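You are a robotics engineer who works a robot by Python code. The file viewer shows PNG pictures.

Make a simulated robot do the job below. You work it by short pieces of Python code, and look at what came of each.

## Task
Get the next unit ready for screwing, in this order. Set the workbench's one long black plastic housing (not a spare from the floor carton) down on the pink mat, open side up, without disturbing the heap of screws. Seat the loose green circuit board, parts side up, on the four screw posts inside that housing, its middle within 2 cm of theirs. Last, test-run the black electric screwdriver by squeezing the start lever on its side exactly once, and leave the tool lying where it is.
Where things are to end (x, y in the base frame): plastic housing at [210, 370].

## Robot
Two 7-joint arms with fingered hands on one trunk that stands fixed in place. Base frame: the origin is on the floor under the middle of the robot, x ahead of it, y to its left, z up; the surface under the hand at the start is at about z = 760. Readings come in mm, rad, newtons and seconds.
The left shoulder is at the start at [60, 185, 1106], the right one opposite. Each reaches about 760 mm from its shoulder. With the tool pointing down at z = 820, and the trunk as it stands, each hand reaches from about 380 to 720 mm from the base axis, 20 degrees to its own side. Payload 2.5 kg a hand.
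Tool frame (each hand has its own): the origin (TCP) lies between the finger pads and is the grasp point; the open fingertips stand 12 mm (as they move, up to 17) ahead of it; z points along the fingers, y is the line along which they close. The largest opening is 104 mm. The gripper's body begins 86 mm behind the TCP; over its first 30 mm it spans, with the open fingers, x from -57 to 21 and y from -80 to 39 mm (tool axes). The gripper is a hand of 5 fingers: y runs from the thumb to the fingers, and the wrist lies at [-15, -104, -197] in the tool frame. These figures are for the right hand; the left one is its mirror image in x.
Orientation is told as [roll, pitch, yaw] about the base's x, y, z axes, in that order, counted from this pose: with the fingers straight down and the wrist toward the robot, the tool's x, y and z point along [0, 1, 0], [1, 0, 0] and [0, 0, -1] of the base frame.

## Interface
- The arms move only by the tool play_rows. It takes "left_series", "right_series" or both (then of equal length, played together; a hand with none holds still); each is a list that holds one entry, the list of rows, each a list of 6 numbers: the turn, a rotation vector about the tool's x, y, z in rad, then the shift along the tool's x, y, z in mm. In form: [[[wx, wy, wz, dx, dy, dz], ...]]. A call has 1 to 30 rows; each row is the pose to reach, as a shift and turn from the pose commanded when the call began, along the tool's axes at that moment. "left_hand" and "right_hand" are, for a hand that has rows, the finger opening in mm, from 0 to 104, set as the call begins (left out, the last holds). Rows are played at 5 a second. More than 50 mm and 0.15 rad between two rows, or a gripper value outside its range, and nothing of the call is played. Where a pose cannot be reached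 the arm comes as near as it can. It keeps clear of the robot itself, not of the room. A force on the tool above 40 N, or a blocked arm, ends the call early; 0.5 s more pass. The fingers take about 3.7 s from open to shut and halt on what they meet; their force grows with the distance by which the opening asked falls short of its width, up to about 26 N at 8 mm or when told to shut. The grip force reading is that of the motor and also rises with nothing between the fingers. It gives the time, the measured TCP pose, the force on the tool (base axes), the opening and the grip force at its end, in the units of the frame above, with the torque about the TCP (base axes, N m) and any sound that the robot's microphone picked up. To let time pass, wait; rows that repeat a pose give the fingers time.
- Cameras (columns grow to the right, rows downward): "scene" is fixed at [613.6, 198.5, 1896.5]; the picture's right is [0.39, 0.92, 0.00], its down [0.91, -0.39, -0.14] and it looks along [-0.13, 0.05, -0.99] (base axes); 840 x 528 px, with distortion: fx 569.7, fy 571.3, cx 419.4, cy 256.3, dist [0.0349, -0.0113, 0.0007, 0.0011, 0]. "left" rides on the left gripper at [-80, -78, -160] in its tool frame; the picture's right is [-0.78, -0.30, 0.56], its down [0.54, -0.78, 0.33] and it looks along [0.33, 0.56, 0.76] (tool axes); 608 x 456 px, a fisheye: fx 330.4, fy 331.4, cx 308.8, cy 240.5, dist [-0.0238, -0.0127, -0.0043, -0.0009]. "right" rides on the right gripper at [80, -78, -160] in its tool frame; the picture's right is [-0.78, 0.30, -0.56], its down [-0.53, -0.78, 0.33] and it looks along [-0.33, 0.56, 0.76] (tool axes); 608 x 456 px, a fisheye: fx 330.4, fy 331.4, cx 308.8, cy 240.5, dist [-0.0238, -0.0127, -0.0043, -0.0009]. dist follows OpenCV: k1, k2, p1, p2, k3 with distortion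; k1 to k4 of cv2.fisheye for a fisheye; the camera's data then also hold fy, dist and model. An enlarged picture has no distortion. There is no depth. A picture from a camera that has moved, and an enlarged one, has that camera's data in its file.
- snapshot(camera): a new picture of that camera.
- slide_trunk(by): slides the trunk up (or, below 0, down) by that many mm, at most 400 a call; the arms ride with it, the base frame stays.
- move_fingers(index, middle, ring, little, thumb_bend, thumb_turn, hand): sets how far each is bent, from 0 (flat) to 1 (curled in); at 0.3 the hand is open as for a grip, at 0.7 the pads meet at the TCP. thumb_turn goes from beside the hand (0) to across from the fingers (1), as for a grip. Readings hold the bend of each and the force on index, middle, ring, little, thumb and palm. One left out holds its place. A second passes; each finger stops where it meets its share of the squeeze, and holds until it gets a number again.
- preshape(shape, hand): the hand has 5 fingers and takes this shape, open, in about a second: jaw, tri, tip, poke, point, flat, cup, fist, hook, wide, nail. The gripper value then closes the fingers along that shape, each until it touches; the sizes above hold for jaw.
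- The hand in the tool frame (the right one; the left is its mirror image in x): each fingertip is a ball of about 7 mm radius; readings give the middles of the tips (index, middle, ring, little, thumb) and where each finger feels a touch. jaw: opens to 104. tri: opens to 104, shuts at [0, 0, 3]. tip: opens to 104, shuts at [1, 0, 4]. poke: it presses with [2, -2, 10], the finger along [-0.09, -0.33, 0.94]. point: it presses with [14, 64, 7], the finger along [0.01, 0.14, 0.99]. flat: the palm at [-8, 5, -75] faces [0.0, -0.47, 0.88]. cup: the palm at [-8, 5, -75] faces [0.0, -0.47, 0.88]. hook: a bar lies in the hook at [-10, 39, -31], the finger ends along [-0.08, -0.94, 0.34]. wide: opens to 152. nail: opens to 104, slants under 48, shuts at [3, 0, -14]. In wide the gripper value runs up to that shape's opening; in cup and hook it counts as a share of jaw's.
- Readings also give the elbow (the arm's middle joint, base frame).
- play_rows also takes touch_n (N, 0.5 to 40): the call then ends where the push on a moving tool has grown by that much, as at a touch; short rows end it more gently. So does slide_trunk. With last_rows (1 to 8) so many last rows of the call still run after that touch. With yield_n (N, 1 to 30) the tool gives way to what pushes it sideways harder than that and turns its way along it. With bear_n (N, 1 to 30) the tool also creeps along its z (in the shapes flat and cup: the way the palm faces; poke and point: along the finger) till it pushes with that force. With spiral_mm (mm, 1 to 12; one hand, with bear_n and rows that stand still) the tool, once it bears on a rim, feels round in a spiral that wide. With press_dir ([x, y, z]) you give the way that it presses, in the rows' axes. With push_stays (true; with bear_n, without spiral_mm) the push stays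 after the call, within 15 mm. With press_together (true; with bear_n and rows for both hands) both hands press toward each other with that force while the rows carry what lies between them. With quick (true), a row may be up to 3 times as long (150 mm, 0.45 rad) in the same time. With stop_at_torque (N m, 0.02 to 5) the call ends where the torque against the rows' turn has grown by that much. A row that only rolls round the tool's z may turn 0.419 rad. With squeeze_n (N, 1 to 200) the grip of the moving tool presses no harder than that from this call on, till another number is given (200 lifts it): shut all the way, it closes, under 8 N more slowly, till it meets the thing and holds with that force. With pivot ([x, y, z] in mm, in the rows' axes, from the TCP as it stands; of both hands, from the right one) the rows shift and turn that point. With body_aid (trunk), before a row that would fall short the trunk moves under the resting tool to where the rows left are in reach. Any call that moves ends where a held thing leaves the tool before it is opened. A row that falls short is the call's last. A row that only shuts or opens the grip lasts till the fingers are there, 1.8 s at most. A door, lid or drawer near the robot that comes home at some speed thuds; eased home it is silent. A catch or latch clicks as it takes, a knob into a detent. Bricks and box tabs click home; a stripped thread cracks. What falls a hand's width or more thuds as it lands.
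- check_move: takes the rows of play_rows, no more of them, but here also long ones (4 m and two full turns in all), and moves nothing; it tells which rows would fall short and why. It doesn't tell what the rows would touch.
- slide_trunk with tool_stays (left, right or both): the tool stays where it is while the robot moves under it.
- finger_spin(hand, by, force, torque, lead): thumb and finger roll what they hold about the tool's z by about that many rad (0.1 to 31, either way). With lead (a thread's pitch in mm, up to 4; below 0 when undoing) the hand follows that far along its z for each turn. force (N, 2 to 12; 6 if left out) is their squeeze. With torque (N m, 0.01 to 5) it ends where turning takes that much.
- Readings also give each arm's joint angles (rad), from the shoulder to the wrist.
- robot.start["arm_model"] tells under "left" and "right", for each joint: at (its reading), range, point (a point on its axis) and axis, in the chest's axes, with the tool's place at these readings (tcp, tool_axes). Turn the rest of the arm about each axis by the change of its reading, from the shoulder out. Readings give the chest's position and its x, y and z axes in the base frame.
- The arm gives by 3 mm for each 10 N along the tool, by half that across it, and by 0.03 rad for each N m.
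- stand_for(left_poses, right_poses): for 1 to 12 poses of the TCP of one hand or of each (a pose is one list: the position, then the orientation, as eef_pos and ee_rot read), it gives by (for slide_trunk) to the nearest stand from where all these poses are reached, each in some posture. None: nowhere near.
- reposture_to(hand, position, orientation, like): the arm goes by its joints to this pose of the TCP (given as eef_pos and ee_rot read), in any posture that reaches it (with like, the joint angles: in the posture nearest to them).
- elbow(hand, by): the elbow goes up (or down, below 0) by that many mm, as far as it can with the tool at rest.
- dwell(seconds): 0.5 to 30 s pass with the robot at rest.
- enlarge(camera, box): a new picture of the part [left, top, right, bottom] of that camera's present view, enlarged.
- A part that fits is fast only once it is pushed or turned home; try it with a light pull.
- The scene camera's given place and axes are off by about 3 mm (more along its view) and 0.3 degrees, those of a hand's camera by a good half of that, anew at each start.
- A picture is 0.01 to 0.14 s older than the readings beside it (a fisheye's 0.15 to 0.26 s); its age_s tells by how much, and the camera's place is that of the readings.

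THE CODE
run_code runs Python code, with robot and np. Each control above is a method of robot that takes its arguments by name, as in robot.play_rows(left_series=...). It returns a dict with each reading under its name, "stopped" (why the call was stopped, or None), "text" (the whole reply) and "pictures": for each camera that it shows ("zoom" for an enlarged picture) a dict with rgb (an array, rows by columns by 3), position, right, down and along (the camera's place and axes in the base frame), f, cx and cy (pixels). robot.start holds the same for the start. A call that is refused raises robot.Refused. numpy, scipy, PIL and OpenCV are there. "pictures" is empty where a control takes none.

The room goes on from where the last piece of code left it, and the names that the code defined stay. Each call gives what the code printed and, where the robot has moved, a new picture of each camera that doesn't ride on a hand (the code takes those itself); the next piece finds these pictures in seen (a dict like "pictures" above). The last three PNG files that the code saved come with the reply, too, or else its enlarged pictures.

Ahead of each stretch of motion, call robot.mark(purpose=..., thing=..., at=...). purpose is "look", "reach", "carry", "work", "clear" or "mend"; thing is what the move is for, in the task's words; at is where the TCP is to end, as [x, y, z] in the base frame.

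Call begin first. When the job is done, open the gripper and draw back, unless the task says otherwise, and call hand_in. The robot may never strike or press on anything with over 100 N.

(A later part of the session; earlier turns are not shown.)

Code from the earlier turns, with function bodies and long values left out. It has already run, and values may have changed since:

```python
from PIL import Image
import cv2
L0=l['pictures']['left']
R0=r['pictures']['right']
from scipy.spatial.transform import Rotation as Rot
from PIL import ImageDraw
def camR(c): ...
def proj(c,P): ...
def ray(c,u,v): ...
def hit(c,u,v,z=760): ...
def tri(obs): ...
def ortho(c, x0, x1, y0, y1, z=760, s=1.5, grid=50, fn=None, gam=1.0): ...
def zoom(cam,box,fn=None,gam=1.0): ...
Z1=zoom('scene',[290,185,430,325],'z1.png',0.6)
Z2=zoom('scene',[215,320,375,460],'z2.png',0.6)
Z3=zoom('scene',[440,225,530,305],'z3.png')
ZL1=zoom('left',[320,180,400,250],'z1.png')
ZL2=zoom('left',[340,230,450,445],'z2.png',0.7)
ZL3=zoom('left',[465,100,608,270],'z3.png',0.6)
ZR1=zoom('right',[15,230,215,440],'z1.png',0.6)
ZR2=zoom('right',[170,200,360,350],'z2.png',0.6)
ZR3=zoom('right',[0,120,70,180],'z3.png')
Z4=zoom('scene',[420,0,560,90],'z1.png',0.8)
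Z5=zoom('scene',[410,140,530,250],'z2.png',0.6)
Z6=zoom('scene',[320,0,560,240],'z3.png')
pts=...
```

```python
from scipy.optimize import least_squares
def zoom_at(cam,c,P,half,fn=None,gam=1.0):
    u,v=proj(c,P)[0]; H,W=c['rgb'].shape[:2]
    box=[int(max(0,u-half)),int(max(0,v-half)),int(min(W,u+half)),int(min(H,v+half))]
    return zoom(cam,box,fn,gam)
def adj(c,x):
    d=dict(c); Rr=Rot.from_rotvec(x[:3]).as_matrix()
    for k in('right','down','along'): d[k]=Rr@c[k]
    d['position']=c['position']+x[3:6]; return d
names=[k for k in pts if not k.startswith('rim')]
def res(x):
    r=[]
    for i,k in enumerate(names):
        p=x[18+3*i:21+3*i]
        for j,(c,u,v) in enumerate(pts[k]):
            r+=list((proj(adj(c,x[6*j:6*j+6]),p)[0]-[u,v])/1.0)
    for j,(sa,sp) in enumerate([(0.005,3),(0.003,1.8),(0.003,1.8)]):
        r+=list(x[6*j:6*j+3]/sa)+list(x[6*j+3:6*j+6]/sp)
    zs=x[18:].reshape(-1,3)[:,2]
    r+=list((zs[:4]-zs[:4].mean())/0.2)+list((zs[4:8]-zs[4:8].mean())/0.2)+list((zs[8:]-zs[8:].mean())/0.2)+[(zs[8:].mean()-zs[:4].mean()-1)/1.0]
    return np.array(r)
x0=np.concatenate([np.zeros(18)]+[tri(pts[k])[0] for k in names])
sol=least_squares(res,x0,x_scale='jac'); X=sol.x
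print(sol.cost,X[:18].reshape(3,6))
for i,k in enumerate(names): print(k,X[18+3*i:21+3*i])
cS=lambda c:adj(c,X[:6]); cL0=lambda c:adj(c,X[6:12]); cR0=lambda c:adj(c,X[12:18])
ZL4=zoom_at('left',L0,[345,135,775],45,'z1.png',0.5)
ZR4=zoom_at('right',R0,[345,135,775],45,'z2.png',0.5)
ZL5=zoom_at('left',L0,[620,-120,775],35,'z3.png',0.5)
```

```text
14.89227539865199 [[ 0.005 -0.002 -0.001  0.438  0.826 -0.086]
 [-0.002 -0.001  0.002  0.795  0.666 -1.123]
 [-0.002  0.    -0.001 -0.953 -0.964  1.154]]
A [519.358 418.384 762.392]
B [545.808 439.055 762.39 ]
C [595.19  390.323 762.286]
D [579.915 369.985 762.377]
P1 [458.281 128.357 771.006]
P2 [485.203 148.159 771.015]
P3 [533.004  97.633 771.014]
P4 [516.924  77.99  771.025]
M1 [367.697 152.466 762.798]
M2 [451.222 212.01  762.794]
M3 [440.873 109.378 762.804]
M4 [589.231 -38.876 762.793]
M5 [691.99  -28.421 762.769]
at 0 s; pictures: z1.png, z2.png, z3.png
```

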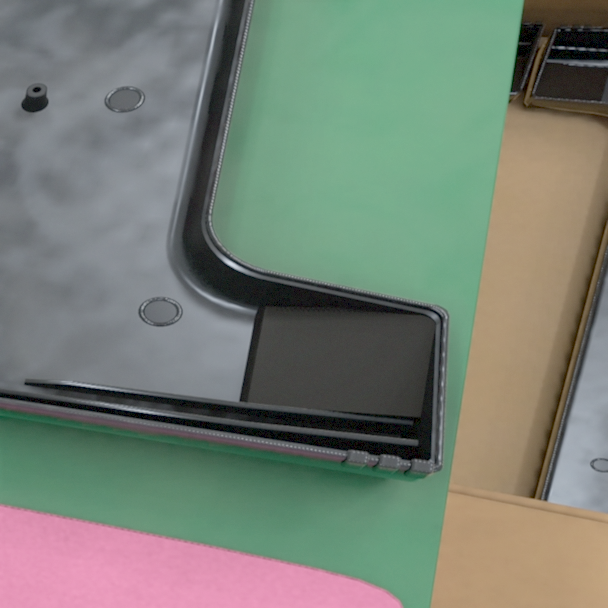

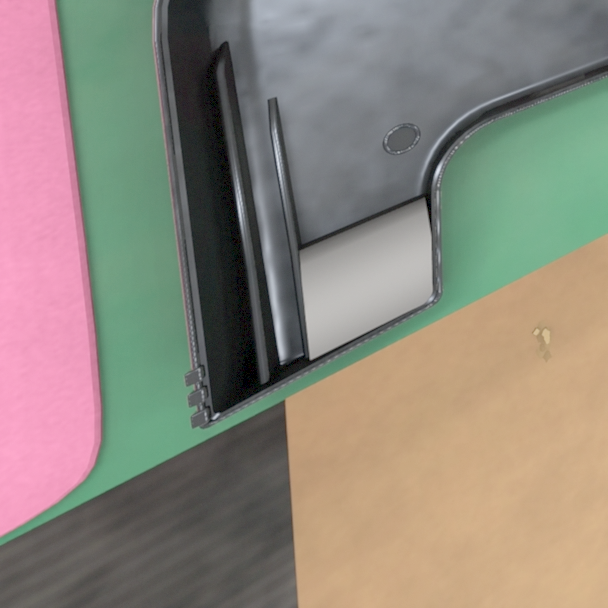

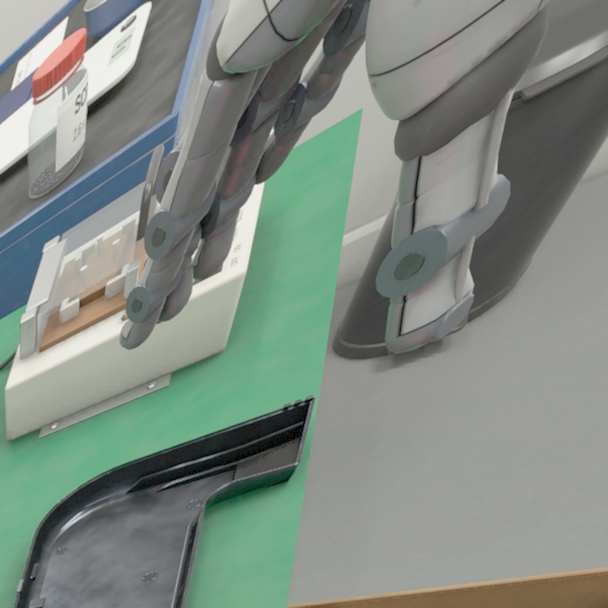

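```python
U=np.array([1,-1,0])/2**.5; N=np.array([1,1,0])/2**.5; Zv=np.array([0,0,1.])
def un(p): return np.array([p@U,p@N,p[2]])
def xy(u,n,z): return u*U+n*N+z*Zv
def ortho2(c,u0,u1,n0,n1,z=760,s=2,grid=20,fn=None,gam=1.0):
    W=int((u1-u0)*s);H=int((n1-n0)*s)
    A,B=np.meshgrid(u0+np.arange(W)/s,n1-np.arange(H)/s)
    P=A.ravel()[:,None]*U+B.ravel()[:,None]*N+z*Zv
    uv=proj(c,P).astype(np.float32)
    im=cv2.remap(c['rgb'],uv[:,0].reshape(H,W),uv[:,1].reshape(H,W),cv2.INTER_CUBIC)
    if gam!=1: im=(255*(im/255.)**gam).astype(np.uint8)
    I=Image.fromarray(im);D=ImageDraw.Draw(I,'RGBA')
    if grid:
        for x in range(int(np.ceil(n0/grid))*grid,int(n1)+1,grid):
            D.line([(0,(n1-x)*s),(W,(n1-x)*s)],fill=(255,255,0,60));D.text((2,(n1-x)*s),str(x),fill=(255,255,0,255))
        for y in range(int(np.ceil(u0/grid))*grid,int(u1)+1,grid):
            D.line([((y-u0)*s,0),((y-u0)*s,H)],fill=(255,255,0,60));D.text(((y-u0)*s+2,2),str(y),fill=(255,255,0,255))
    if fn: I.save(fn)
    return I
def stack(ims,fn,vert=True):
    W=max(i.width for i in ims) if vert else sum(i.width for i in ims); H=sum(i.height for i in ims) if vert else max(i.height for i in ims)
    I=Image.new('RGB',(W,H));o=0
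    for i in ims:
        I.paste(i,(0,o) if vert else (o,0)); o+=i.height if vert else i.width
    I.save(fn)
ZS=cS(zoom('scene',[215,190,420,460]))
ortho2(ZS,80,600,290,520,z=785,s=3,fn='o1.png',gam=0.6)
for nm,o in {'in':[(cS(Z1),263,136),(cL0(ZL4),446,309),(cR0(ZR4),440,302)],'out':[(cS(Z1),298,39),(cL0(ZL4),440,470),(cR0(ZR4),208,426)],
 'in2':[(cS(Z2),218,293),(cL0(ZL5),297,466)],'out2':[(cS(Z2),164,400),(cL0(ZL5),314,398)]}.items():
    p,e=tri(o);print(nm,un(p),e)
ZL6=zoom_at('left',L0,[640,-60,775],25,'z1.png',0.5)
ZR6=zoom_at('right',R0,[530,60,775],65,'z2.png',0.5)
```

```text
in [155.12  308.371 777.768] [0.5486175399415978, 0.33026317399324095, 0.7129359379346529]
out [101.569 307.796 789.887] [0.33509338974384534, 0.16020674089075332, 0.1676887815331713]
in2 [524.467 308.391 773.391] [0.6544105401043304, 0.6517541965945723]
out2 [578.411 308.591 789.612] [0.4347771233907657, 0.430827897398513]
at 0 s; pictures: o1.png, z1.png, z2.png
```

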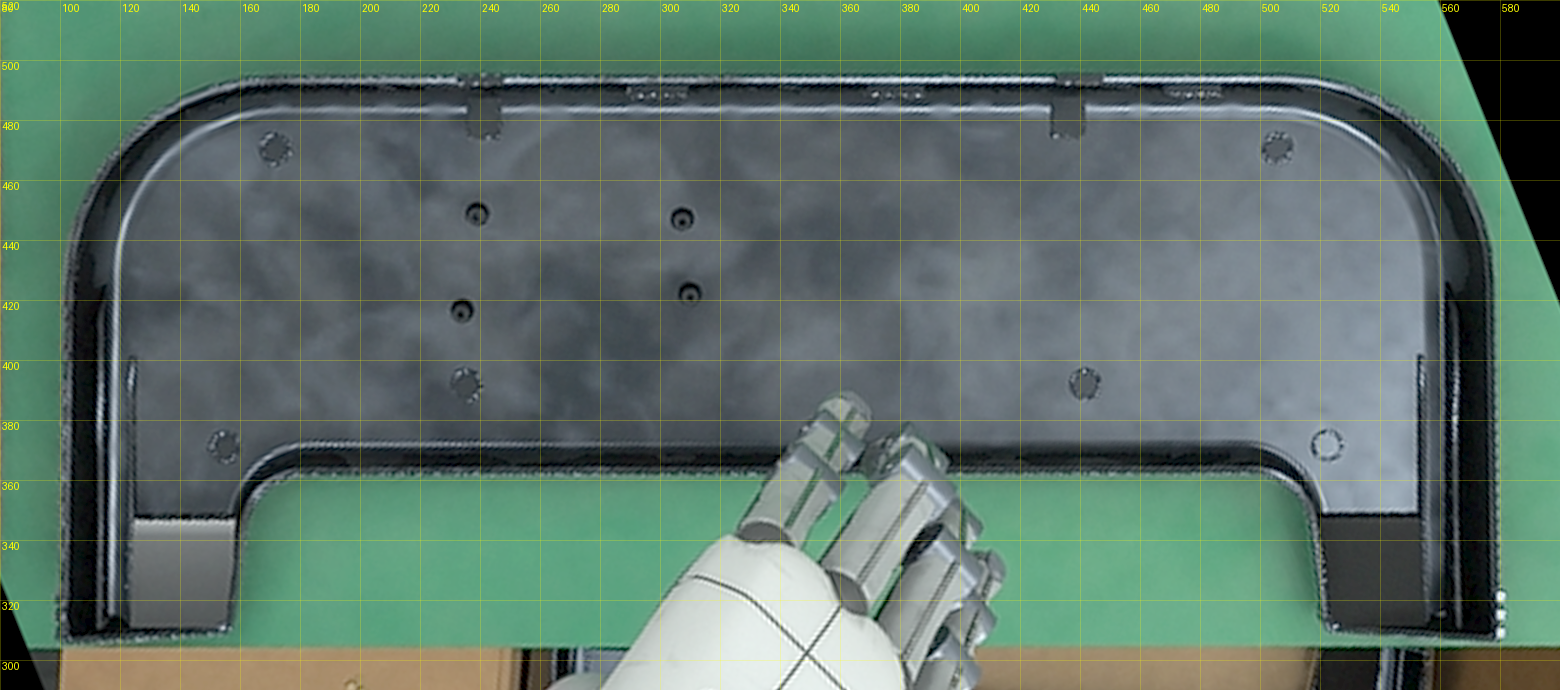

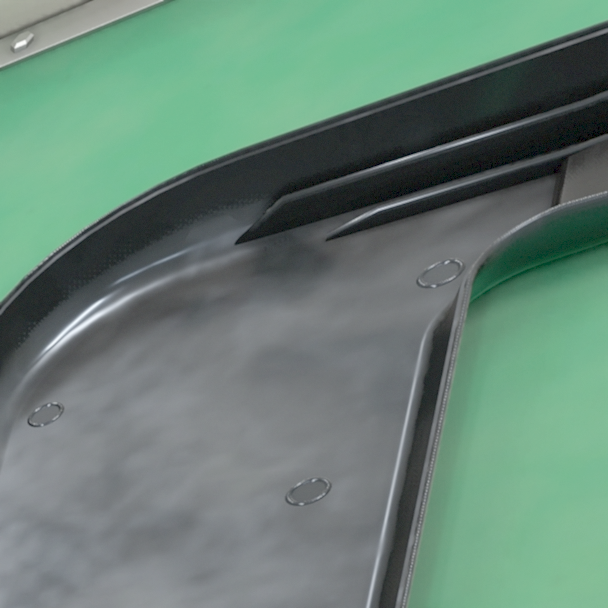

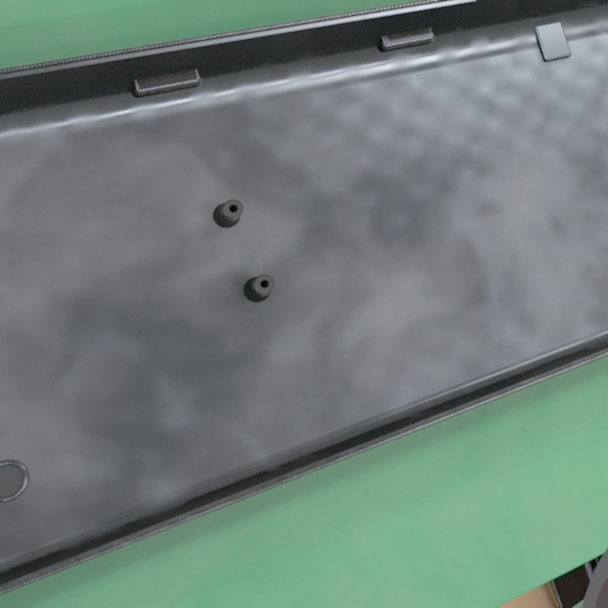

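```python
rows=[]
for z in (774,778,782,786):
    ims=[ortho2(c,140,200,330,390,z=z,s=5,grid=10,gam=0.8) for c in (cL0(ZL4),cR0(ZR4),cS(Z1))]
    stack(ims,'t.png',False); rows.append(Image.open('t.png').copy())
import os; os.remove('t.png')
stack(rows,'o1.png')
print('tab',un(tri([(cS(Z2),619,276),(cL0(ZL3),108,71),(cR0(ZR2),298,139)])[0]))
ZL7=cL0(zoom('left',[330,300,560,456],'z1.png'))
ortho2(cS(Z6),-460,140,280,640,z=763,s=2.5,fn='o2.png')
```

```text
tab [438.34  495.268 792.026]
at 0 s; pictures: o1.png, z1.png, o2.png
```

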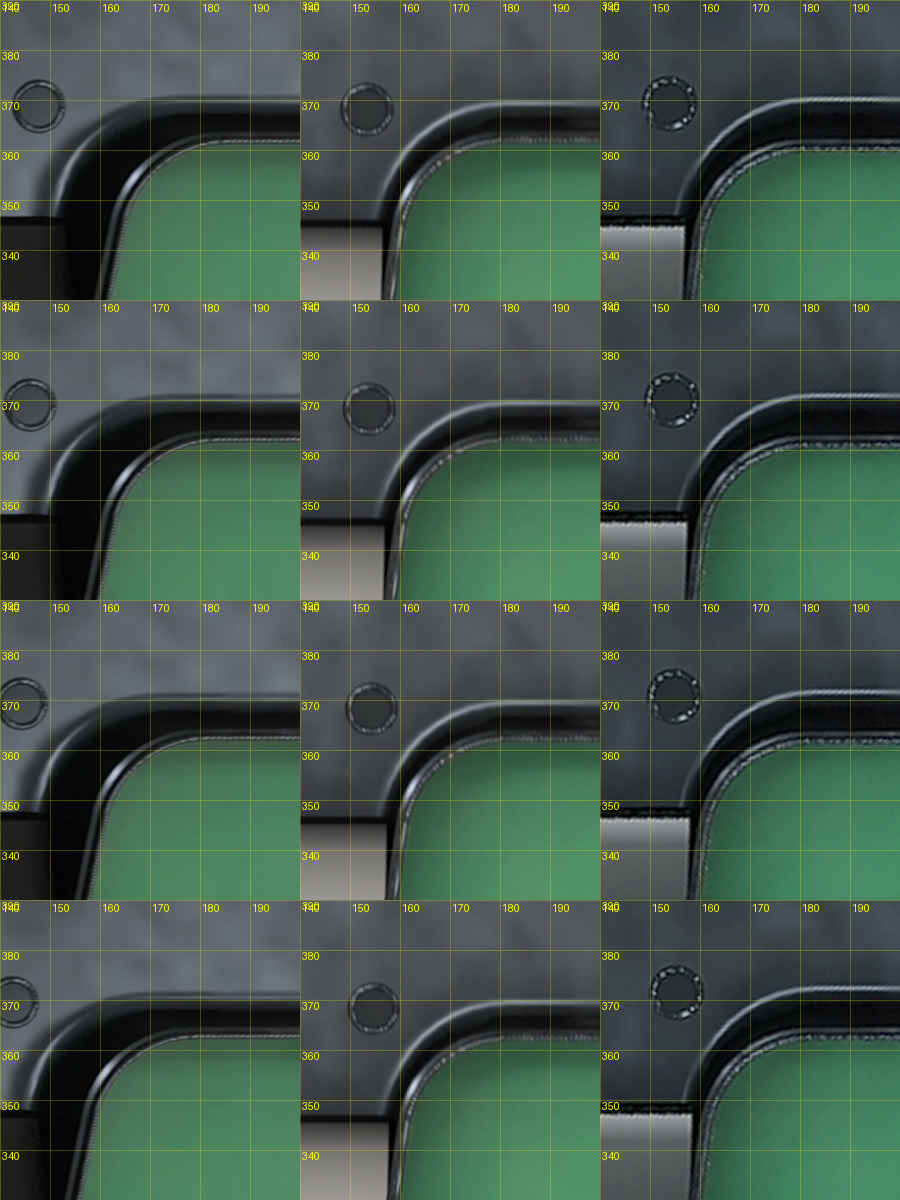

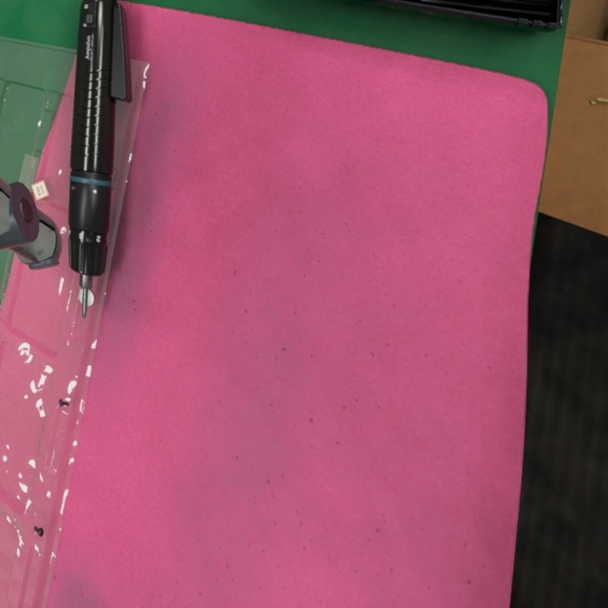

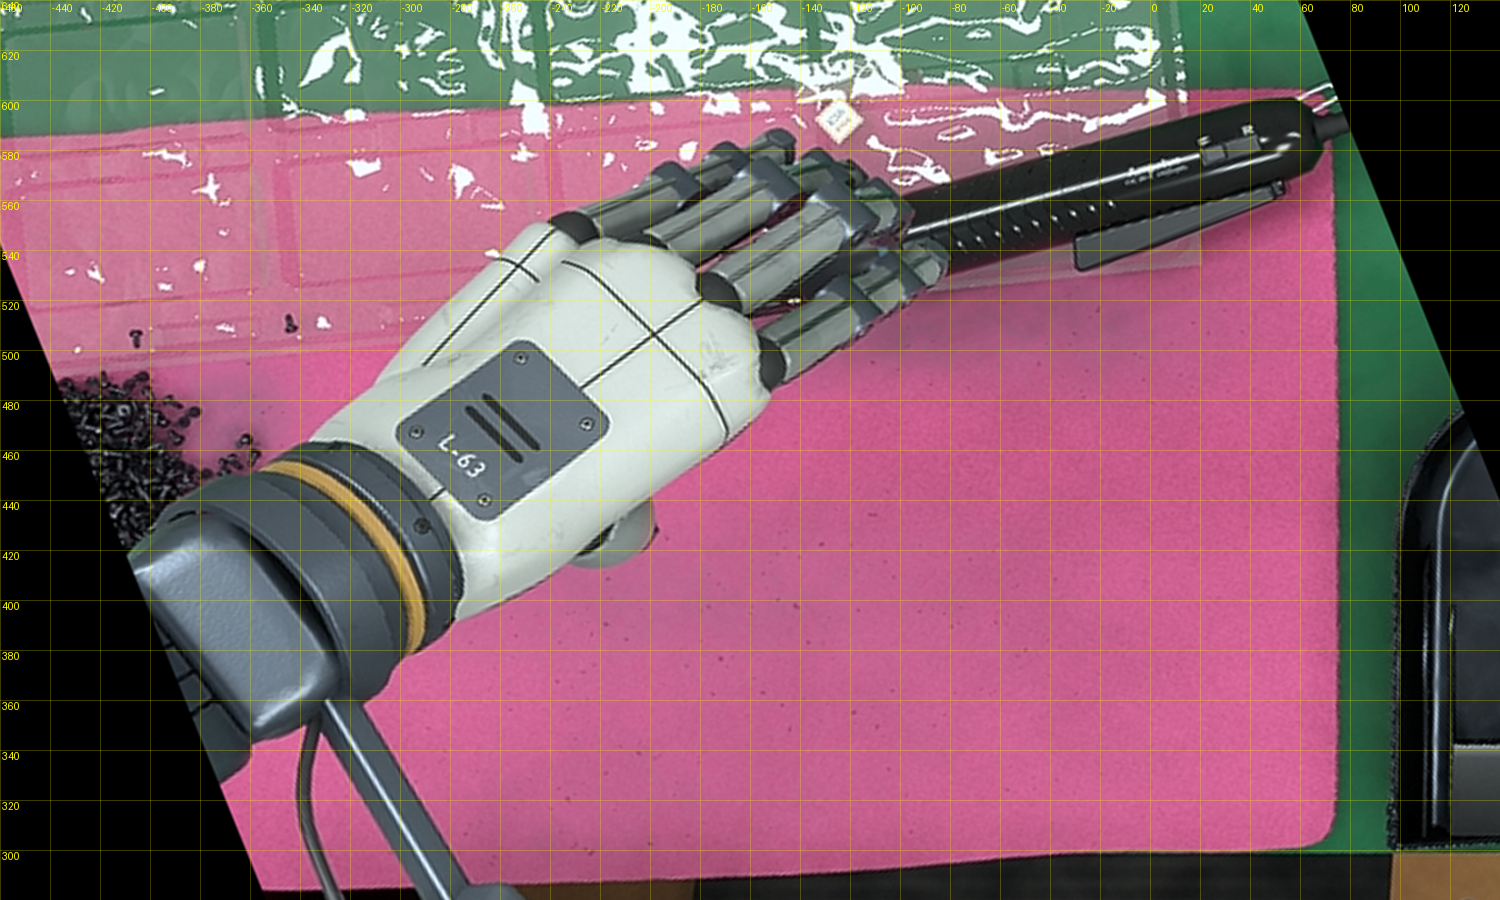

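```python
for nm,o in {'F':[(cS(Z5),421,348),(cL0(ZL2),245,83)],'R':[(cS(Z5),417,390),(cL0(ZL2),247,55)],'lever_end_out':[(cS(Z5),351,197),(cL0(ZL2),308,196)],'lever_end_in':[(cS(Z5),382,205),(cL0(ZL2),286,193)],'esd':[(cS(Z5),561,47),(cL0(ZL2),176,338)],
 'traycorner':[(cS(Z5),315,304),(cL0(ZL2),345,141)],'screw':[(cS(Z4),483,246),(ZL7,39,531)]}.items():
    p,e=tri(o);print(nm,un(p),e)
ortho2(cL0(ZL2),-220,100,470,630,z=785,s=5,grid=10,fn='o1.png',gam=0.7)
def pose(u,n,z,yaw,roll=0,pitch=0): return list(xy(u,n,z))+[roll,pitch,np.radians(yaw)]
for nm,ps in {'grasp':[pose(345,429,775,45)],'place':[pose(-105,429,778,45)],'both':[pose(345,429,775,45),pose(345,429,850,45),pose(120,429,850,45),pose(-105,429,850,45),pose(-105,429,778,45)],
  'board':[pose(108,678,764,45),pose(-175,435,775,45)],'sd':[pose(-15,560,785,59)]}.items():
    print(nm,robot.stand_for(left_poses=ps)['text'])
print(robot.stand_for(right_poses=[pose(335,429,775,45),pose(-115,429,778,45)])['text'])
```

```text
F [ 32.548 583.968 808.915] [0.470092869403948, 0.46125597102455074]
R [ 49.265 588.688 808.093] [0.3791369197065748, 0.36791429592763936]
lever_end_out [-18.016 533.96  799.291] [0.20609517340349878, 0.18858790770162773]
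lever_end_in [-20.245 546.909 796.717] [0.2377166504013884, 0.2216735084643894]
esd [-120.5    592.294  773.886] [0.5669191315563743, 0.5589013653792338]
traycorner [ 20.982 535.238 762.422] [0.3016315069073453, 0.2882636020060521]
screw [-337.781  511.714  774.02 ] [0.2597228875629877, 0.25016501016799814]
grasp by: 0.0
place by: 0.0
both by: 100.0
board by: 0.0
sd by: 0.0
by: None
at 0 s; pictures: scene, o1.png
```

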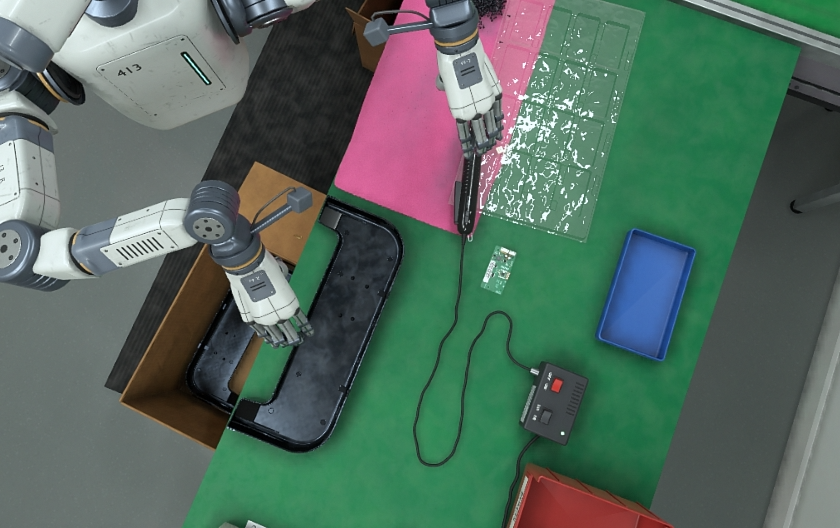

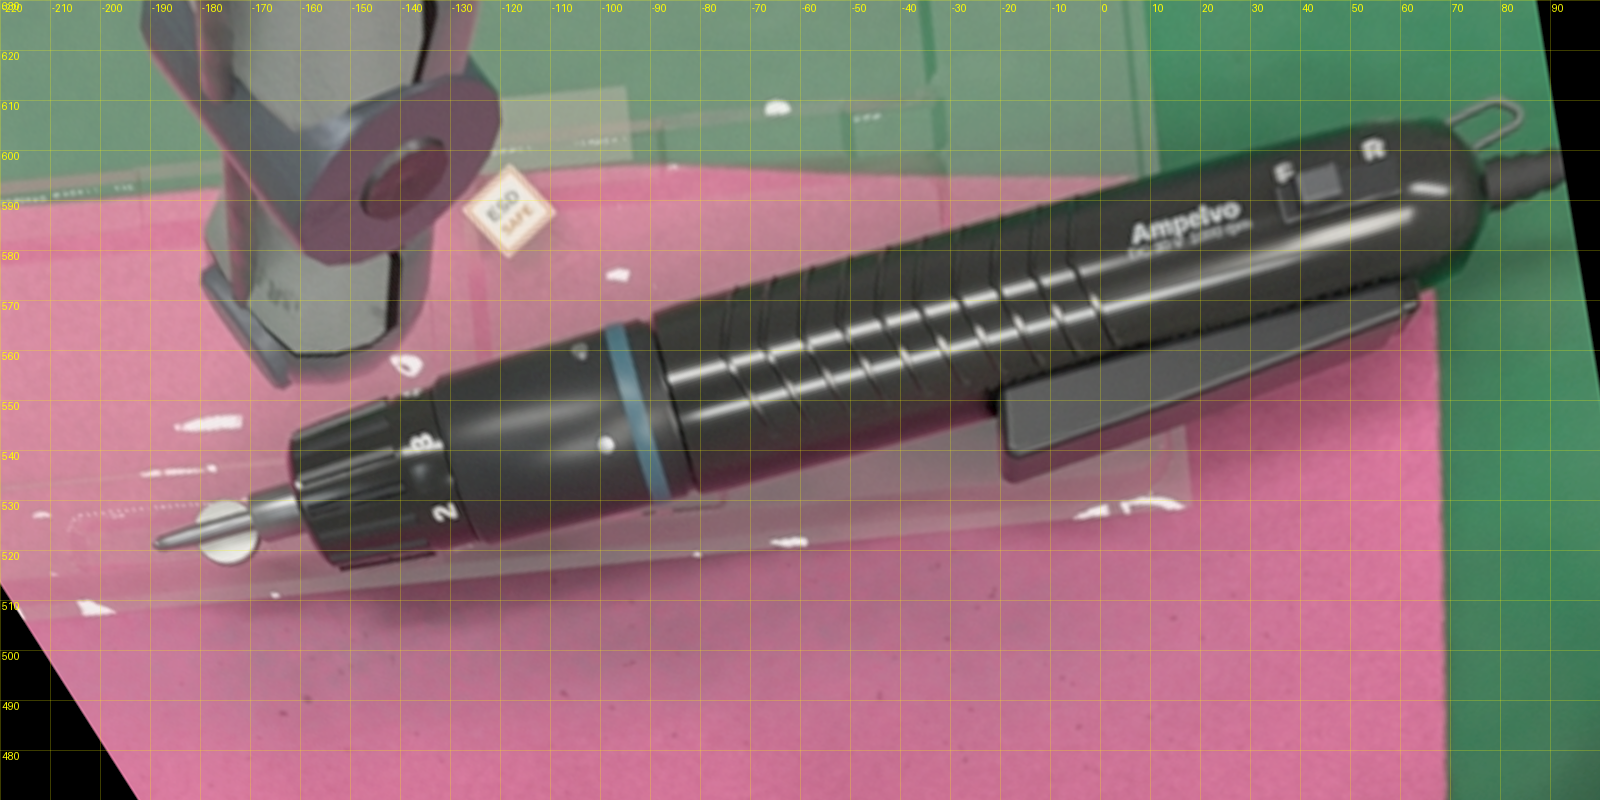

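```python
RT0=np.array([[0,1,0],[1,0,0],[0,0,-1.]]).T
def Rof(rpy): return Rot.from_euler('xyz',rpy).as_matrix()@RT0
def rpyof(R): return Rot.from_matrix(R@RT0.T).as_euler('xyz')
def Ry(yaw,tx=0,ty=0): return Rof([0,0,np.radians(yaw)])@Rot.from_rotvec(np.radians([tx,ty,0])).as_matrix()
cmd={'left':(np.array([331.3,388.8,1047.0]),Ry(0)),'right':(np.array([485.4,47.0,1016.2]),Ry(0))}
def rel(base,ps):
    p0,R0_=base
    return [[float(v) for v in np.concatenate([Rot.from_matrix(R0_.T@R).as_rotvec(),R0_.T@(p-p0)])] for p,R in ps]
for dz in (0,40,60,80,100,120):
    way=[(xy(200,440,900),Ry(35)),(xy(345,429,830),Ry(45)),(xy(345,429,764),Ry(45)),(xy(345,429,810),Ry(45)),(xy(120,415,810),Ry(45)),(xy(0,415,810),Ry(45)),(xy(-100,422,810),Ry(45)),(xy(-100,422,766),Ry(45)),(xy(-100,422,850),Ry(45)),
      (xy(108,678,850),Ry(45)),(xy(108,678,750),Ry(45)),(xy(108,678,850),Ry(45)),(xy(-175,428,850),Ry(45)),(xy(-175,428,760),Ry(45)),(xy(-175,428,850),Ry(45)),(xy(-10,560,850),Ry(59)),(xy(-10,560,795),Ry(59))]
    r=robot.check_move(left_series=[rel(cmd['left'],[(p-dz*Zv,R) for p,R in way])])
    print(dz,r['text'])
```

```text
0 left hand would fall short: row 2, 3, 4, 5, 6, 7, 8, 9, 10, 13, 15, 16 (row 2: joint 1, 2 at its end (1 is at the shoulder); short by 133.0 mm and 0.157 rad; another posture of the arm reaches the last pose; with body_aid the robot looks for a place from which the rows are in reach)
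left fingertips at the last pose, as now bent (base frame): [[424.0, 450.0, 791.0], [410.0, 460.0, 790.0], [396.0, 469.0, 794.0], [381.0, 474.0, 813.0], [359.0, 353.0, 792.0]]
40 left hand would fall short: row 2, 3, 4, 5, 7, 9 (row 2: joint 1, 2 at its end (1 is at the shoulder); short by 152.0 mm and 0.175 rad; another posture of the arm reaches the last pose; with body_aid the robot looks for a place from which the rows are in reach)
left fingertips at the last pose, as now bent (base frame): [[424.0, 450.0, 751.0], [410.0, 460.0, 750.0], [396.0, 469.0, 754.0], [381.0, 474.0, 773.0], [359.0, 353.0, 752.0]]
60 left hand would fall short: row 2, 3, 4, 5, 6, 9, 15 (row 2: joint 1, 2 at its end (1 is at the shoulder); short by 162.0 mm and 0.175 rad; another posture of the arm reaches the last pose; with body_aid the robot looks for a place from which the rows are in reach)
left fingertips at the last pose, as now bent (base frame): [[424.0, 450.0, 731.0], [410.0, 460.0, 730.0], [396.0, 469.0, 734.0], [381.0, 474.0, 753.0], [359.0, 353.0, 732.0]]
80 left hand would fall short: row 2, 3 (row 2: the arm would meet the other arm; short by 99.0 mm and 0.105 rad; another posture of the arm reaches the last pose; with body_aid the robot looks for a place from which the rows are in reach)
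left fingertips at the last pose, as now bent (base frame): [[424.0, 450.0, 711.0], [410.0, 460.0, 710.0], [396.0, 469.0, 714.0], [381.0, 474.0, 733.0], [359.0, 353.0, 712.0]]
100 every row is in reach
left fingertips at the last pose, as now bent (base frame): [[424.0, 450.0, 691.0], [410.0, 460.0, 690.0], [396.0, 469.0, 694.0], [381.0, 474.0, 713.0], [359.0, 353.0, 692.0]]
120 every row is in reach
left fingertips at the last pose, as now bent (base frame): [[424.0, 450.0, 671.0], [410.0, 460.0, 670.0], [396.0, 469.0, 674.0], [381.0, 474.0, 693.0], [359.0, 353.0, 672.0]]
at 0 s; pictures: scene
```

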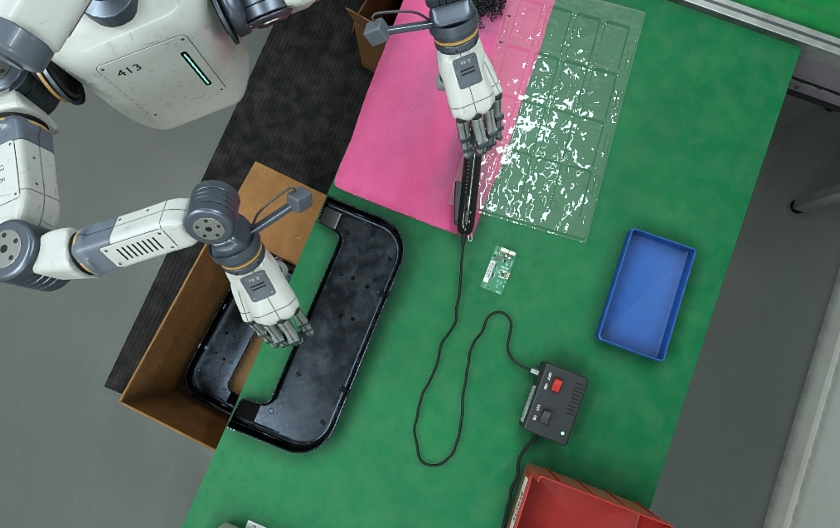

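```python
from scipy.spatial.transform import Slerp
from scipy.interpolate import PchipInterpolator
last=None
def show(r,h='left'):
    global last; last=r
    print('t',r['time_s'],'stopped',r['stopped'])
    p=np.array(r[h+'_eef_pos']);print(h,'pos',p,'un',un(p),'rot',np.degrees(r[h+'_ee_rot']),'F',r[h+'_ft_force'],'T',r[h+'_torque'])
    print(' width',r[h+'_width'],'grip',r[h+'_finger_force'],'ff',r[h+'_finger forces'],'tips',r[h+'_fingertips'])
    print(' q',r[h+'_joint angles'],'elbow',r[h+'_elbow'],'chest',r['chest position'])
    for k in r:
        if k not in robot.start: print('  EXTRA',k,r[k])
def sync(r,h): cmd[h]=(np.array(r[h+'_eef_pos'],float),Rof(r[h+'_ee_rot']))
def tips(r,h='left'):
    return np.array([un(np.array(r[h+'_eef_pos'])+Rof(r[h+'_ee_rot'])@np.array(t)) for t in r[h+'_fingertips']])
def path(start,way,n):
    ps=[start]+way
    d=[0]+[max(np.linalg.norm(ps[i+1][0]-ps[i][0]),300*Rot.from_matrix(ps[i][1].T@ps[i+1][1]).magnitude(),1e-3) for i in range(len(ps)-1)]
    s=np.cumsum(d);s/=s[-1]
    f=PchipInterpolator(s,np.array([p for p,R in ps]));g=Slerp(s,Rot.from_matrix([R for p,R in ps]))
    k=np.arange(n)+0.5; v=np.minimum(1,np.minimum(k,n-k)/max(1,min(2.5,n/3))); t=np.clip(np.cumsum(v)/v.sum(),0,1)
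    return [(f(x),g(x).as_matrix()) for x in t]
def play(left=None,right=None,check=False,**kw):
    a={}
    if left: a['left_series']=[rel(cmd['left'],left)]
    if right: a['right_series']=[rel(cmd['right'],right)]
    if check: print(robot.check_move(**a)['text']); return
    r=robot.play_rows(**a,**kw)
    for h,ps in(('left',left),('right',right)):
        if ps:
            if r['stopped'] or 'bear_n' in kw: sync(r,h)
            else: cmd[h]=ps[-1]
    show(r,'left' if left else 'right'); return r
robot.mark(purpose='reach',thing='plastic housing',at=[float(v) for v in xy(345,429,765)])
r=robot.slide_trunk(by=110,tool_stays='left'); show(r)
r=robot.preshape(shape='wide',hand='left'); show(r); print(r['text'])
sync(r,'left');sync(r,'right')
pl=path(cmd['left'],[(xy(200,460,900),Ry(32)),(xy(345,429,810),Ry(45))],14)
pr=path(cmd['right'],[(cmd['right'][0]+[0,-170,0],Ry(0))],8); pr+= [pr[-1]]*6
play(pl,pr,check=True)
```

```text
t 2.3 stopped None
left pos [ 331.5  387.6 1045.8] un [ -39.669  508.48  1045.8  ] rot [ 0.057 -0.057  0.   ] F [0.4, 0.1, -1.0] T [-0.03, -0.01, 0.02]
 width 103.8 grip 0.0 ff [0.0, 0.0, 0.0, 0.0, 0.1, 0.0] tips [[-6.4, 58.2, 3.1], [10.8, 59.3, 4.0], [27.9, 60.4, -0.8], [43.1, 56.5, -19.4], [0.0, -59.2, 2.2]]
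 q [-0.6, 1.059, 1.042, 2.199, 1.3, -1.47, 0.171] elbow [0.7, 427.8, 1112.2] chest [-0.4, 0.3, 1215.7]
t 3.2 stopped None
left pos [ 331.3  388.3 1045.6] un [ -40.305  508.834 1045.6  ] rot [ 0.057 -0.057  0.   ] F [0.1, -0.6, -0.1] T [0.0, -0.01, -0.02]
 width 149.0 grip 0.0 ff [0.1, 0.0, 0.0, 0.0, 0.0, 0.0] tips [[-6.4, 82.3, -13.8], [10.9, 82.1, -12.3], [27.6, 79.9, -13.0], [44.6, 71.7, -32.5], [0.3, -83.6, -13.4]]
 q [-0.6, 1.059, 1.042, 2.197, 1.3, -1.47, 0.171] elbow [0.7, 427.8, 1112.2] chest [-0.4, 0.3, 1215.7]
time_s: 3.2
left_eef_pos: [331.3, 388.3, 1045.6]
left_ee_rot: [0.001, -0.001, 0.0]
left_ft_force: [0.1, -0.6, -0.1]
left_torque: [0.0, -0.01, -0.02]
left_width: 149.0
left_finger_force: 0.0
left_shape: wide
left_bend: [0.14, 0.16, 0.16, 0.07, 0.0, 1.0]
left_finger forces: [0.1, 0.0, 0.0, 0.0, 0.0, 0.0]
left_fingertips: [[-6.4, 82.3, -13.8], [10.9, 82.1, -12.3], [27.6, 79.9, -13.0], [44.6, 71.7, -32.5], [0.3, -83.6, -13.4]]
left_joint angles: [-0.6, 1.059, 1.042, 2.197, 1.3, -1.47, 0.171]
left_elbow: [0.7, 427.8, 1112.2]
right_eef_pos: [485.9, 46.4, 1126.3]
right_ee_rot: [0.0, 0.002, 0.0]
right_ft_force: [-0.2, 0.5, 1.1]
right_torque: [0.01, -0.04, 0.0]
right_width: 103.5
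right_finger_force: 0.1
right_shape: jaw
right_bend: [0.3, 0.3, 0.3, 0.3, 0.3, 0.97]
right_finger forces: [0.1, 0.0, 0.1, 0.1, 0.0, 0.0]
right_fingertips: [[5.9, 58.2, 3.1], [-10.5, 59.0, 4.1], [-28.3, 58.9, -0.7], [-42.5, 57.0, -20.1], [-0.5, -59.1, 2.0]]
right_joint angles: [1.74, 0.188, -1.384, 1.578, -2.039, 1.655, -1.815]
right_elbow: [323.2, -212.6, 1262.7]
trunk travel left (down, up): [-611.0, 329.0]
chest position: [-0.4, 0.3, 1215.7]
chest axes: [[1.0, 0.0, 0.0], [0.0, 1.0, 0.0], [0.0, 0.0, 1.0]]
every row is in reach
left fingertips at the last pose, as now bent (base frame): [[609.0, 114.0, 823.0], [597.0, 126.0, 822.0], [584.0, 136.0, 823.0], [567.0, 142.0, 842.0], [488.0, 1.0, 824.0]]
right fingertips at the last pose, as now bent (base frame): [[543.0, -117.0, 1123.0], [544.0, -134.0, 1122.0], [544.0, -151.0, 1126.0], [542.0, -166.0, 1145.0], [426.0, -123.0, 1124.0]]
at 3 s; pictures: scene
```

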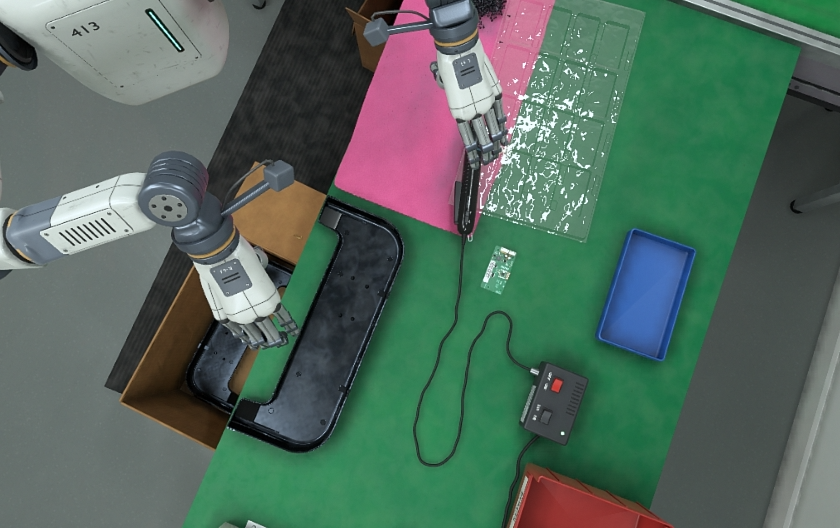

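```python
pl=path(cmd['left'],[(xy(210,455,900),Ry(32)),(xy(345,429.5,800),Ry(45))],14)
r=play(pl,pr); print(tips(r))
L1=robot.snapshot(camera='left')['pictures']['left']; R1=robot.snapshot(camera='right')['pictures']['right']
def overlay(c,lines,fn=None,sc=2,gam=0.7,dots=()):
    im=(255*(c['rgb']/255.)**gam).astype(np.uint8)
    I=Image.fromarray(im).resize((int(im.shape[1]*sc),int(im.shape[0]*sc)),Image.LANCZOS);D=ImageDraw.Draw(I)
    for a,b in lines:
        for q in (proj(c,np.linspace(a,b,25))+0.5)*sc: D.ellipse([q[0]-1,q[1]-1,q[0]+1,q[1]+1],fill=(255,255,0))
    for a in dots:
        q=(proj(c,a)[0]+0.5)*sc; D.ellipse([q[0]-2,q[1]-2,q[0]+2,q[1]+2],fill=(255,0,0))
    if fn: I.save(fn)
    return I
W0={k:X[18+3*i:21+3*i] for i,k in enumerate(names)}
overlay(L1,[(xy(190,362,778),xy(490,362,778)),(xy(170,495.5,790),xy(510,495.5,790))],'l.png',dots=list(W0.values()))
Z7=cS(zoom('scene',[400,0,540,100]))
ortho2(Z7,-460,-200,280,560,z=763,s=3.5,fn='o2.png')
```

```text
t 7.3 stopped None
left pos [546.7  59.2 799. ] un [344.715 428.436 799.   ] rot [ 0.057 -0.115 44.863] F [0.2, 0.1, -0.5] T [0.01, 0.0, 0.0]
 width 151.8 grip 0.1 ff [0.0, 0.1, 0.0, 0.0, 0.1, 0.0] tips [[-6.2, 82.5, -14.5], [11.5, 83.1, -13.5], [28.2, 83.3, -16.9], [44.9, 75.0, -35.3], [-0.5, -83.3, -15.1]]
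 q [0.808, -0.035, -0.969, 0.89, -0.026, -1.456, 1.585] elbow [261.8, 159.1, 1037.8] chest [-0.7, -0.8, 1215.0]
  EXTRA left joints allow a turn about the tool's z of [2.094, -0.349]
  EXTRA right joints allow a turn about the tool's z of [2.094, -0.698]
[[351.127 510.892 813.659]
 [333.427 511.536 812.678]
 [316.731 511.769 816.095]
 [300.03  503.473 834.495]
 [345.03  345.105 813.933]]
at 7 s; pictures: scene, l.png, o2.png
```

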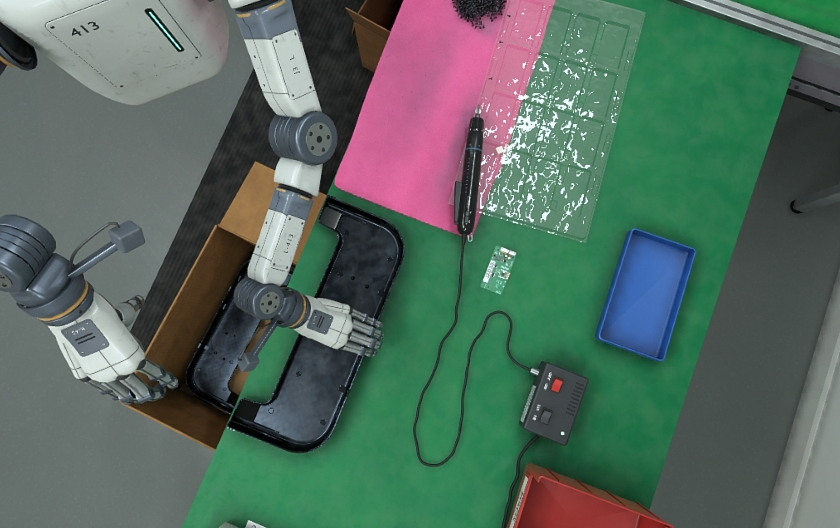

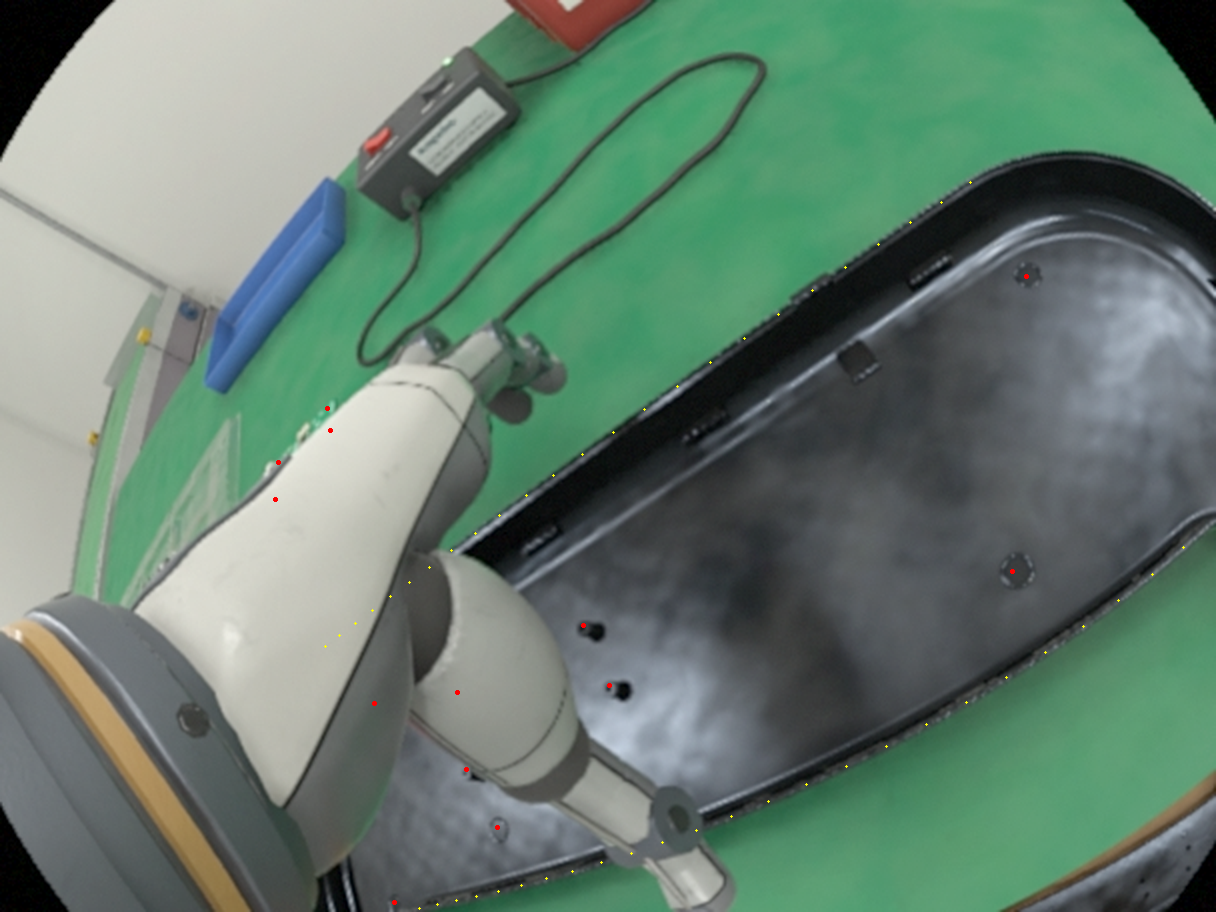

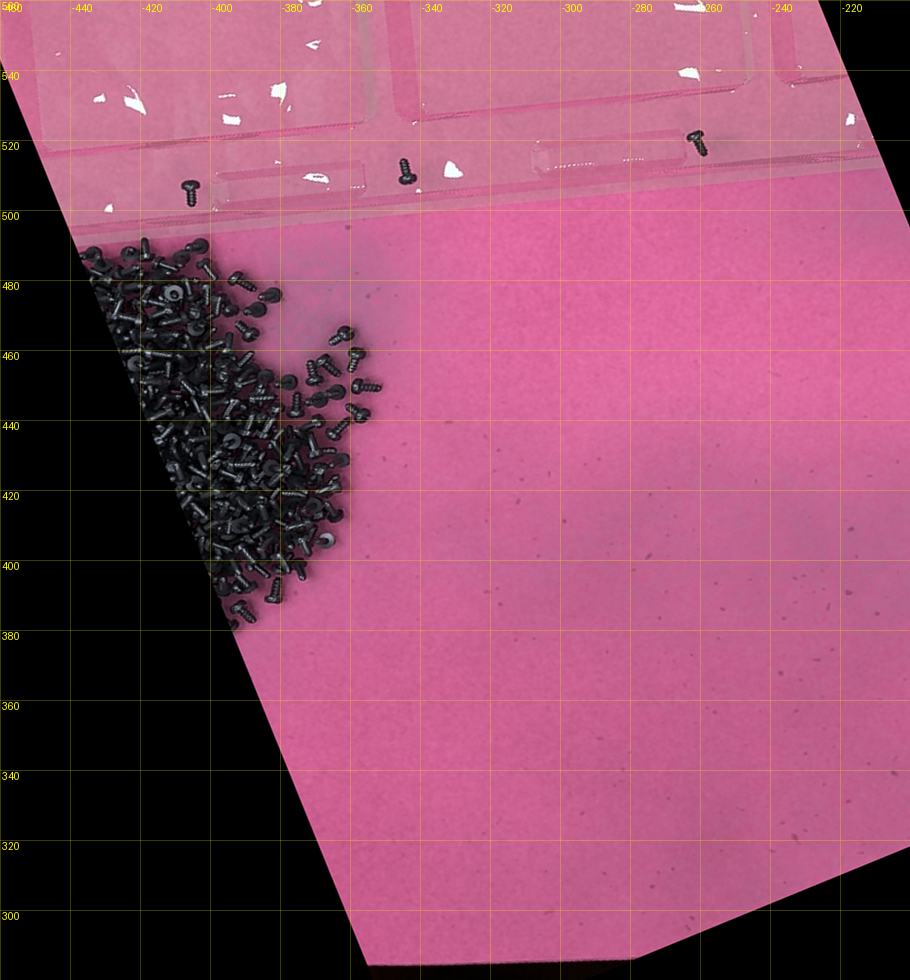

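```python
Z8=cS(zoom('scene',[410,95,530,250]))
r=play(path(cmd['left'],[(xy(345,429.5,764.5),Ry(45))],4),left_hand=147); print(tips(r))
if not r['stopped'] and max(r['left_finger forces'])<1:
    r=play([cmd['left']],left_hand=120,squeeze_n=18); print(tips(r)); print(r['text'])
L2=robot.snapshot(camera='left')['pictures']['left']
overlay(L2,[(xy(190,362,778),xy(490,362,778)),(xy(170,495.5,790),xy(510,495.5,790))],'l.png')
R1=robot.snapshot(camera='right')['pictures']['right']
z=zoom_at('right',R1,xy(345,420,780),50,'z1.png',0.7)
```

```text
t 8.4 stopped None
left pos [548.1  61.1 764.9] un [344.361 430.769 764.9  ] rot [-0.057  0.    44.863] F [0.7, 0.7, 0.8] T [-0.07, 0.07, 0.01]
 width 145.9 grip 0.1 ff [0.0, 0.1, 0.0, 0.1, 0.8, 0.1] tips [[-6.0, 80.2, -12.2], [11.5, 81.1, -11.0], [27.9, 81.1, -15.1], [45.2, 76.0, -35.7], [0.3, -82.0, -13.3]]
 q [0.873, -0.059, -1.183, 0.696, 0.14, -1.306, 1.703] elbow [270.4, 147.0, 1048.8] chest [-0.7, -0.8, 1214.8]
  EXTRA left_touch [None, None, None, None, [1.0, -68.3, -15.4]]
  EXTRA left joints allow a turn about the tool's z of [1.396, -0.175]
[[350.541 510.955 777.106]
 [333.045 511.897 775.888]
 [316.64  511.936 779.972]
 [299.308 506.878 800.555]
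 [343.851 348.77  778.2  ]]
t 9.3 stopped None
left pos [547.4  59.7 768.1] un [344.856 429.285 768.1  ] rot [-0.057  0.344 44.691] F [-3.2, -1.3, 6.3] T [-0.18, 0.19, -0.04]
 width 137.1 grip 5.3 ff [5.0, 0.0, 3.2, 0.6, 12.3, 0.1] tips [[-6.6, 75.6, -9.5], [11.4, 73.4, -5.1], [28.3, 72.9, -7.5], [42.6, 68.5, -27.6], [-1.0, -77.5, -9.3]]
 q [0.873, -0.056, -1.18, 0.709, 0.143, -1.312, 1.698] elbow [273.5, 152.8, 1049.3] chest [-0.2, -0.8, 1215.7]
  EXTRA left_mean force [0.11, 0.59, 3.74]
  EXTRA left_touch [[-7.6, 67.0, -23.2], None, [29.2, 65.6, -23.8], [44.0, 66.0, -23.7], [0.0, -67.9, -13.1]]
  EXTRA right_mean force [-0.08, -0.04, -0.23]
  EXTRA left joints allow a turn about the tool's z of [1.396, -0.175]
[[351.855 504.904 777.153]
 [333.847 502.774 772.748]
 [316.943 502.38  775.134]
 [302.6   498.178 795.246]
 [345.429 351.838 777.866]]
time_s: 9.3
left_eef_pos: [547.4, 59.7, 768.1]
left_ee_rot: [-0.001, 0.006, 0.78]
left_ft_force: [-3.2, -1.3, 6.3]
left_mean force: [0.11, 0.59, 3.74]
left_torque: [-0.18, 0.19, -0.04]
left_width: 137.1
left_finger_force: 5.3
left_shape: wide
left_bend: [0.2, 0.23, 0.21, 0.14, 0.0, 1.0]
left_finger forces: [5.0, 0.0, 3.2, 0.6, 12.3, 0.1]
left_fingertips: [[-6.6, 75.6, -9.5], [11.4, 73.4, -5.1], [28.3, 72.9, -7.5], [42.6, 68.5, -27.6], [-1.0, -77.5, -9.3]]
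left_touch: [[-7.6, 67.0, -23.2], -, [29.2, 65.6, -23.8], [44.0, 66.0, -23.7], [0.0, -67.9, -13.1]]
left_joint angles: [0.873, -0.056, -1.18, 0.709, 0.143, -1.312, 1.698]
left_elbow: [273.5, 152.8, 1049.3]
right_eef_pos: [484.7, -124.4, 1126.4]
right_ee_rot: [0.0, 0.002, 0.0]
right_ft_force: [0.2, -0.1, 0.3]
right_mean force: [-0.08, -0.04, -0.23]
right_torque: [0.0, 0.0, 0.03]
right_width: 103.5
right_finger_force: 0.0
right_shape: jaw
right_bend: [0.3, 0.3, 0.3, 0.3, 0.3, 0.97]
right_finger forces: [0.1, 0.1, 0.0, 0.0, 0.0, 0.0]
right_fingertips: [[5.9, 58.2, 3.1], [-10.5, 59.0, 4.1], [-28.3, 58.9, -0.7], [-42.5, 57.0, -20.1], [-0.5, -59.1, 2.0]]
right_joint angles: [1.691, 0.771, -1.319, 1.899, -1.96, 1.569, -2.061]
right_elbow: [268.1, -358.5, 1245.5]
left joints allow a turn about the tool's z of: [1.396, -0.175]
trunk travel left (down, up): [-611.0, 329.0]
chest position: [-0.2, -0.8, 1215.7]
chest axes: [[1.0, 0.0, 0.0007], [0.0, 1.0, 0.0], [-0.0007, 0.0, 1.0]]
at 9 s; pictures: scene, l.png, z1.png
```

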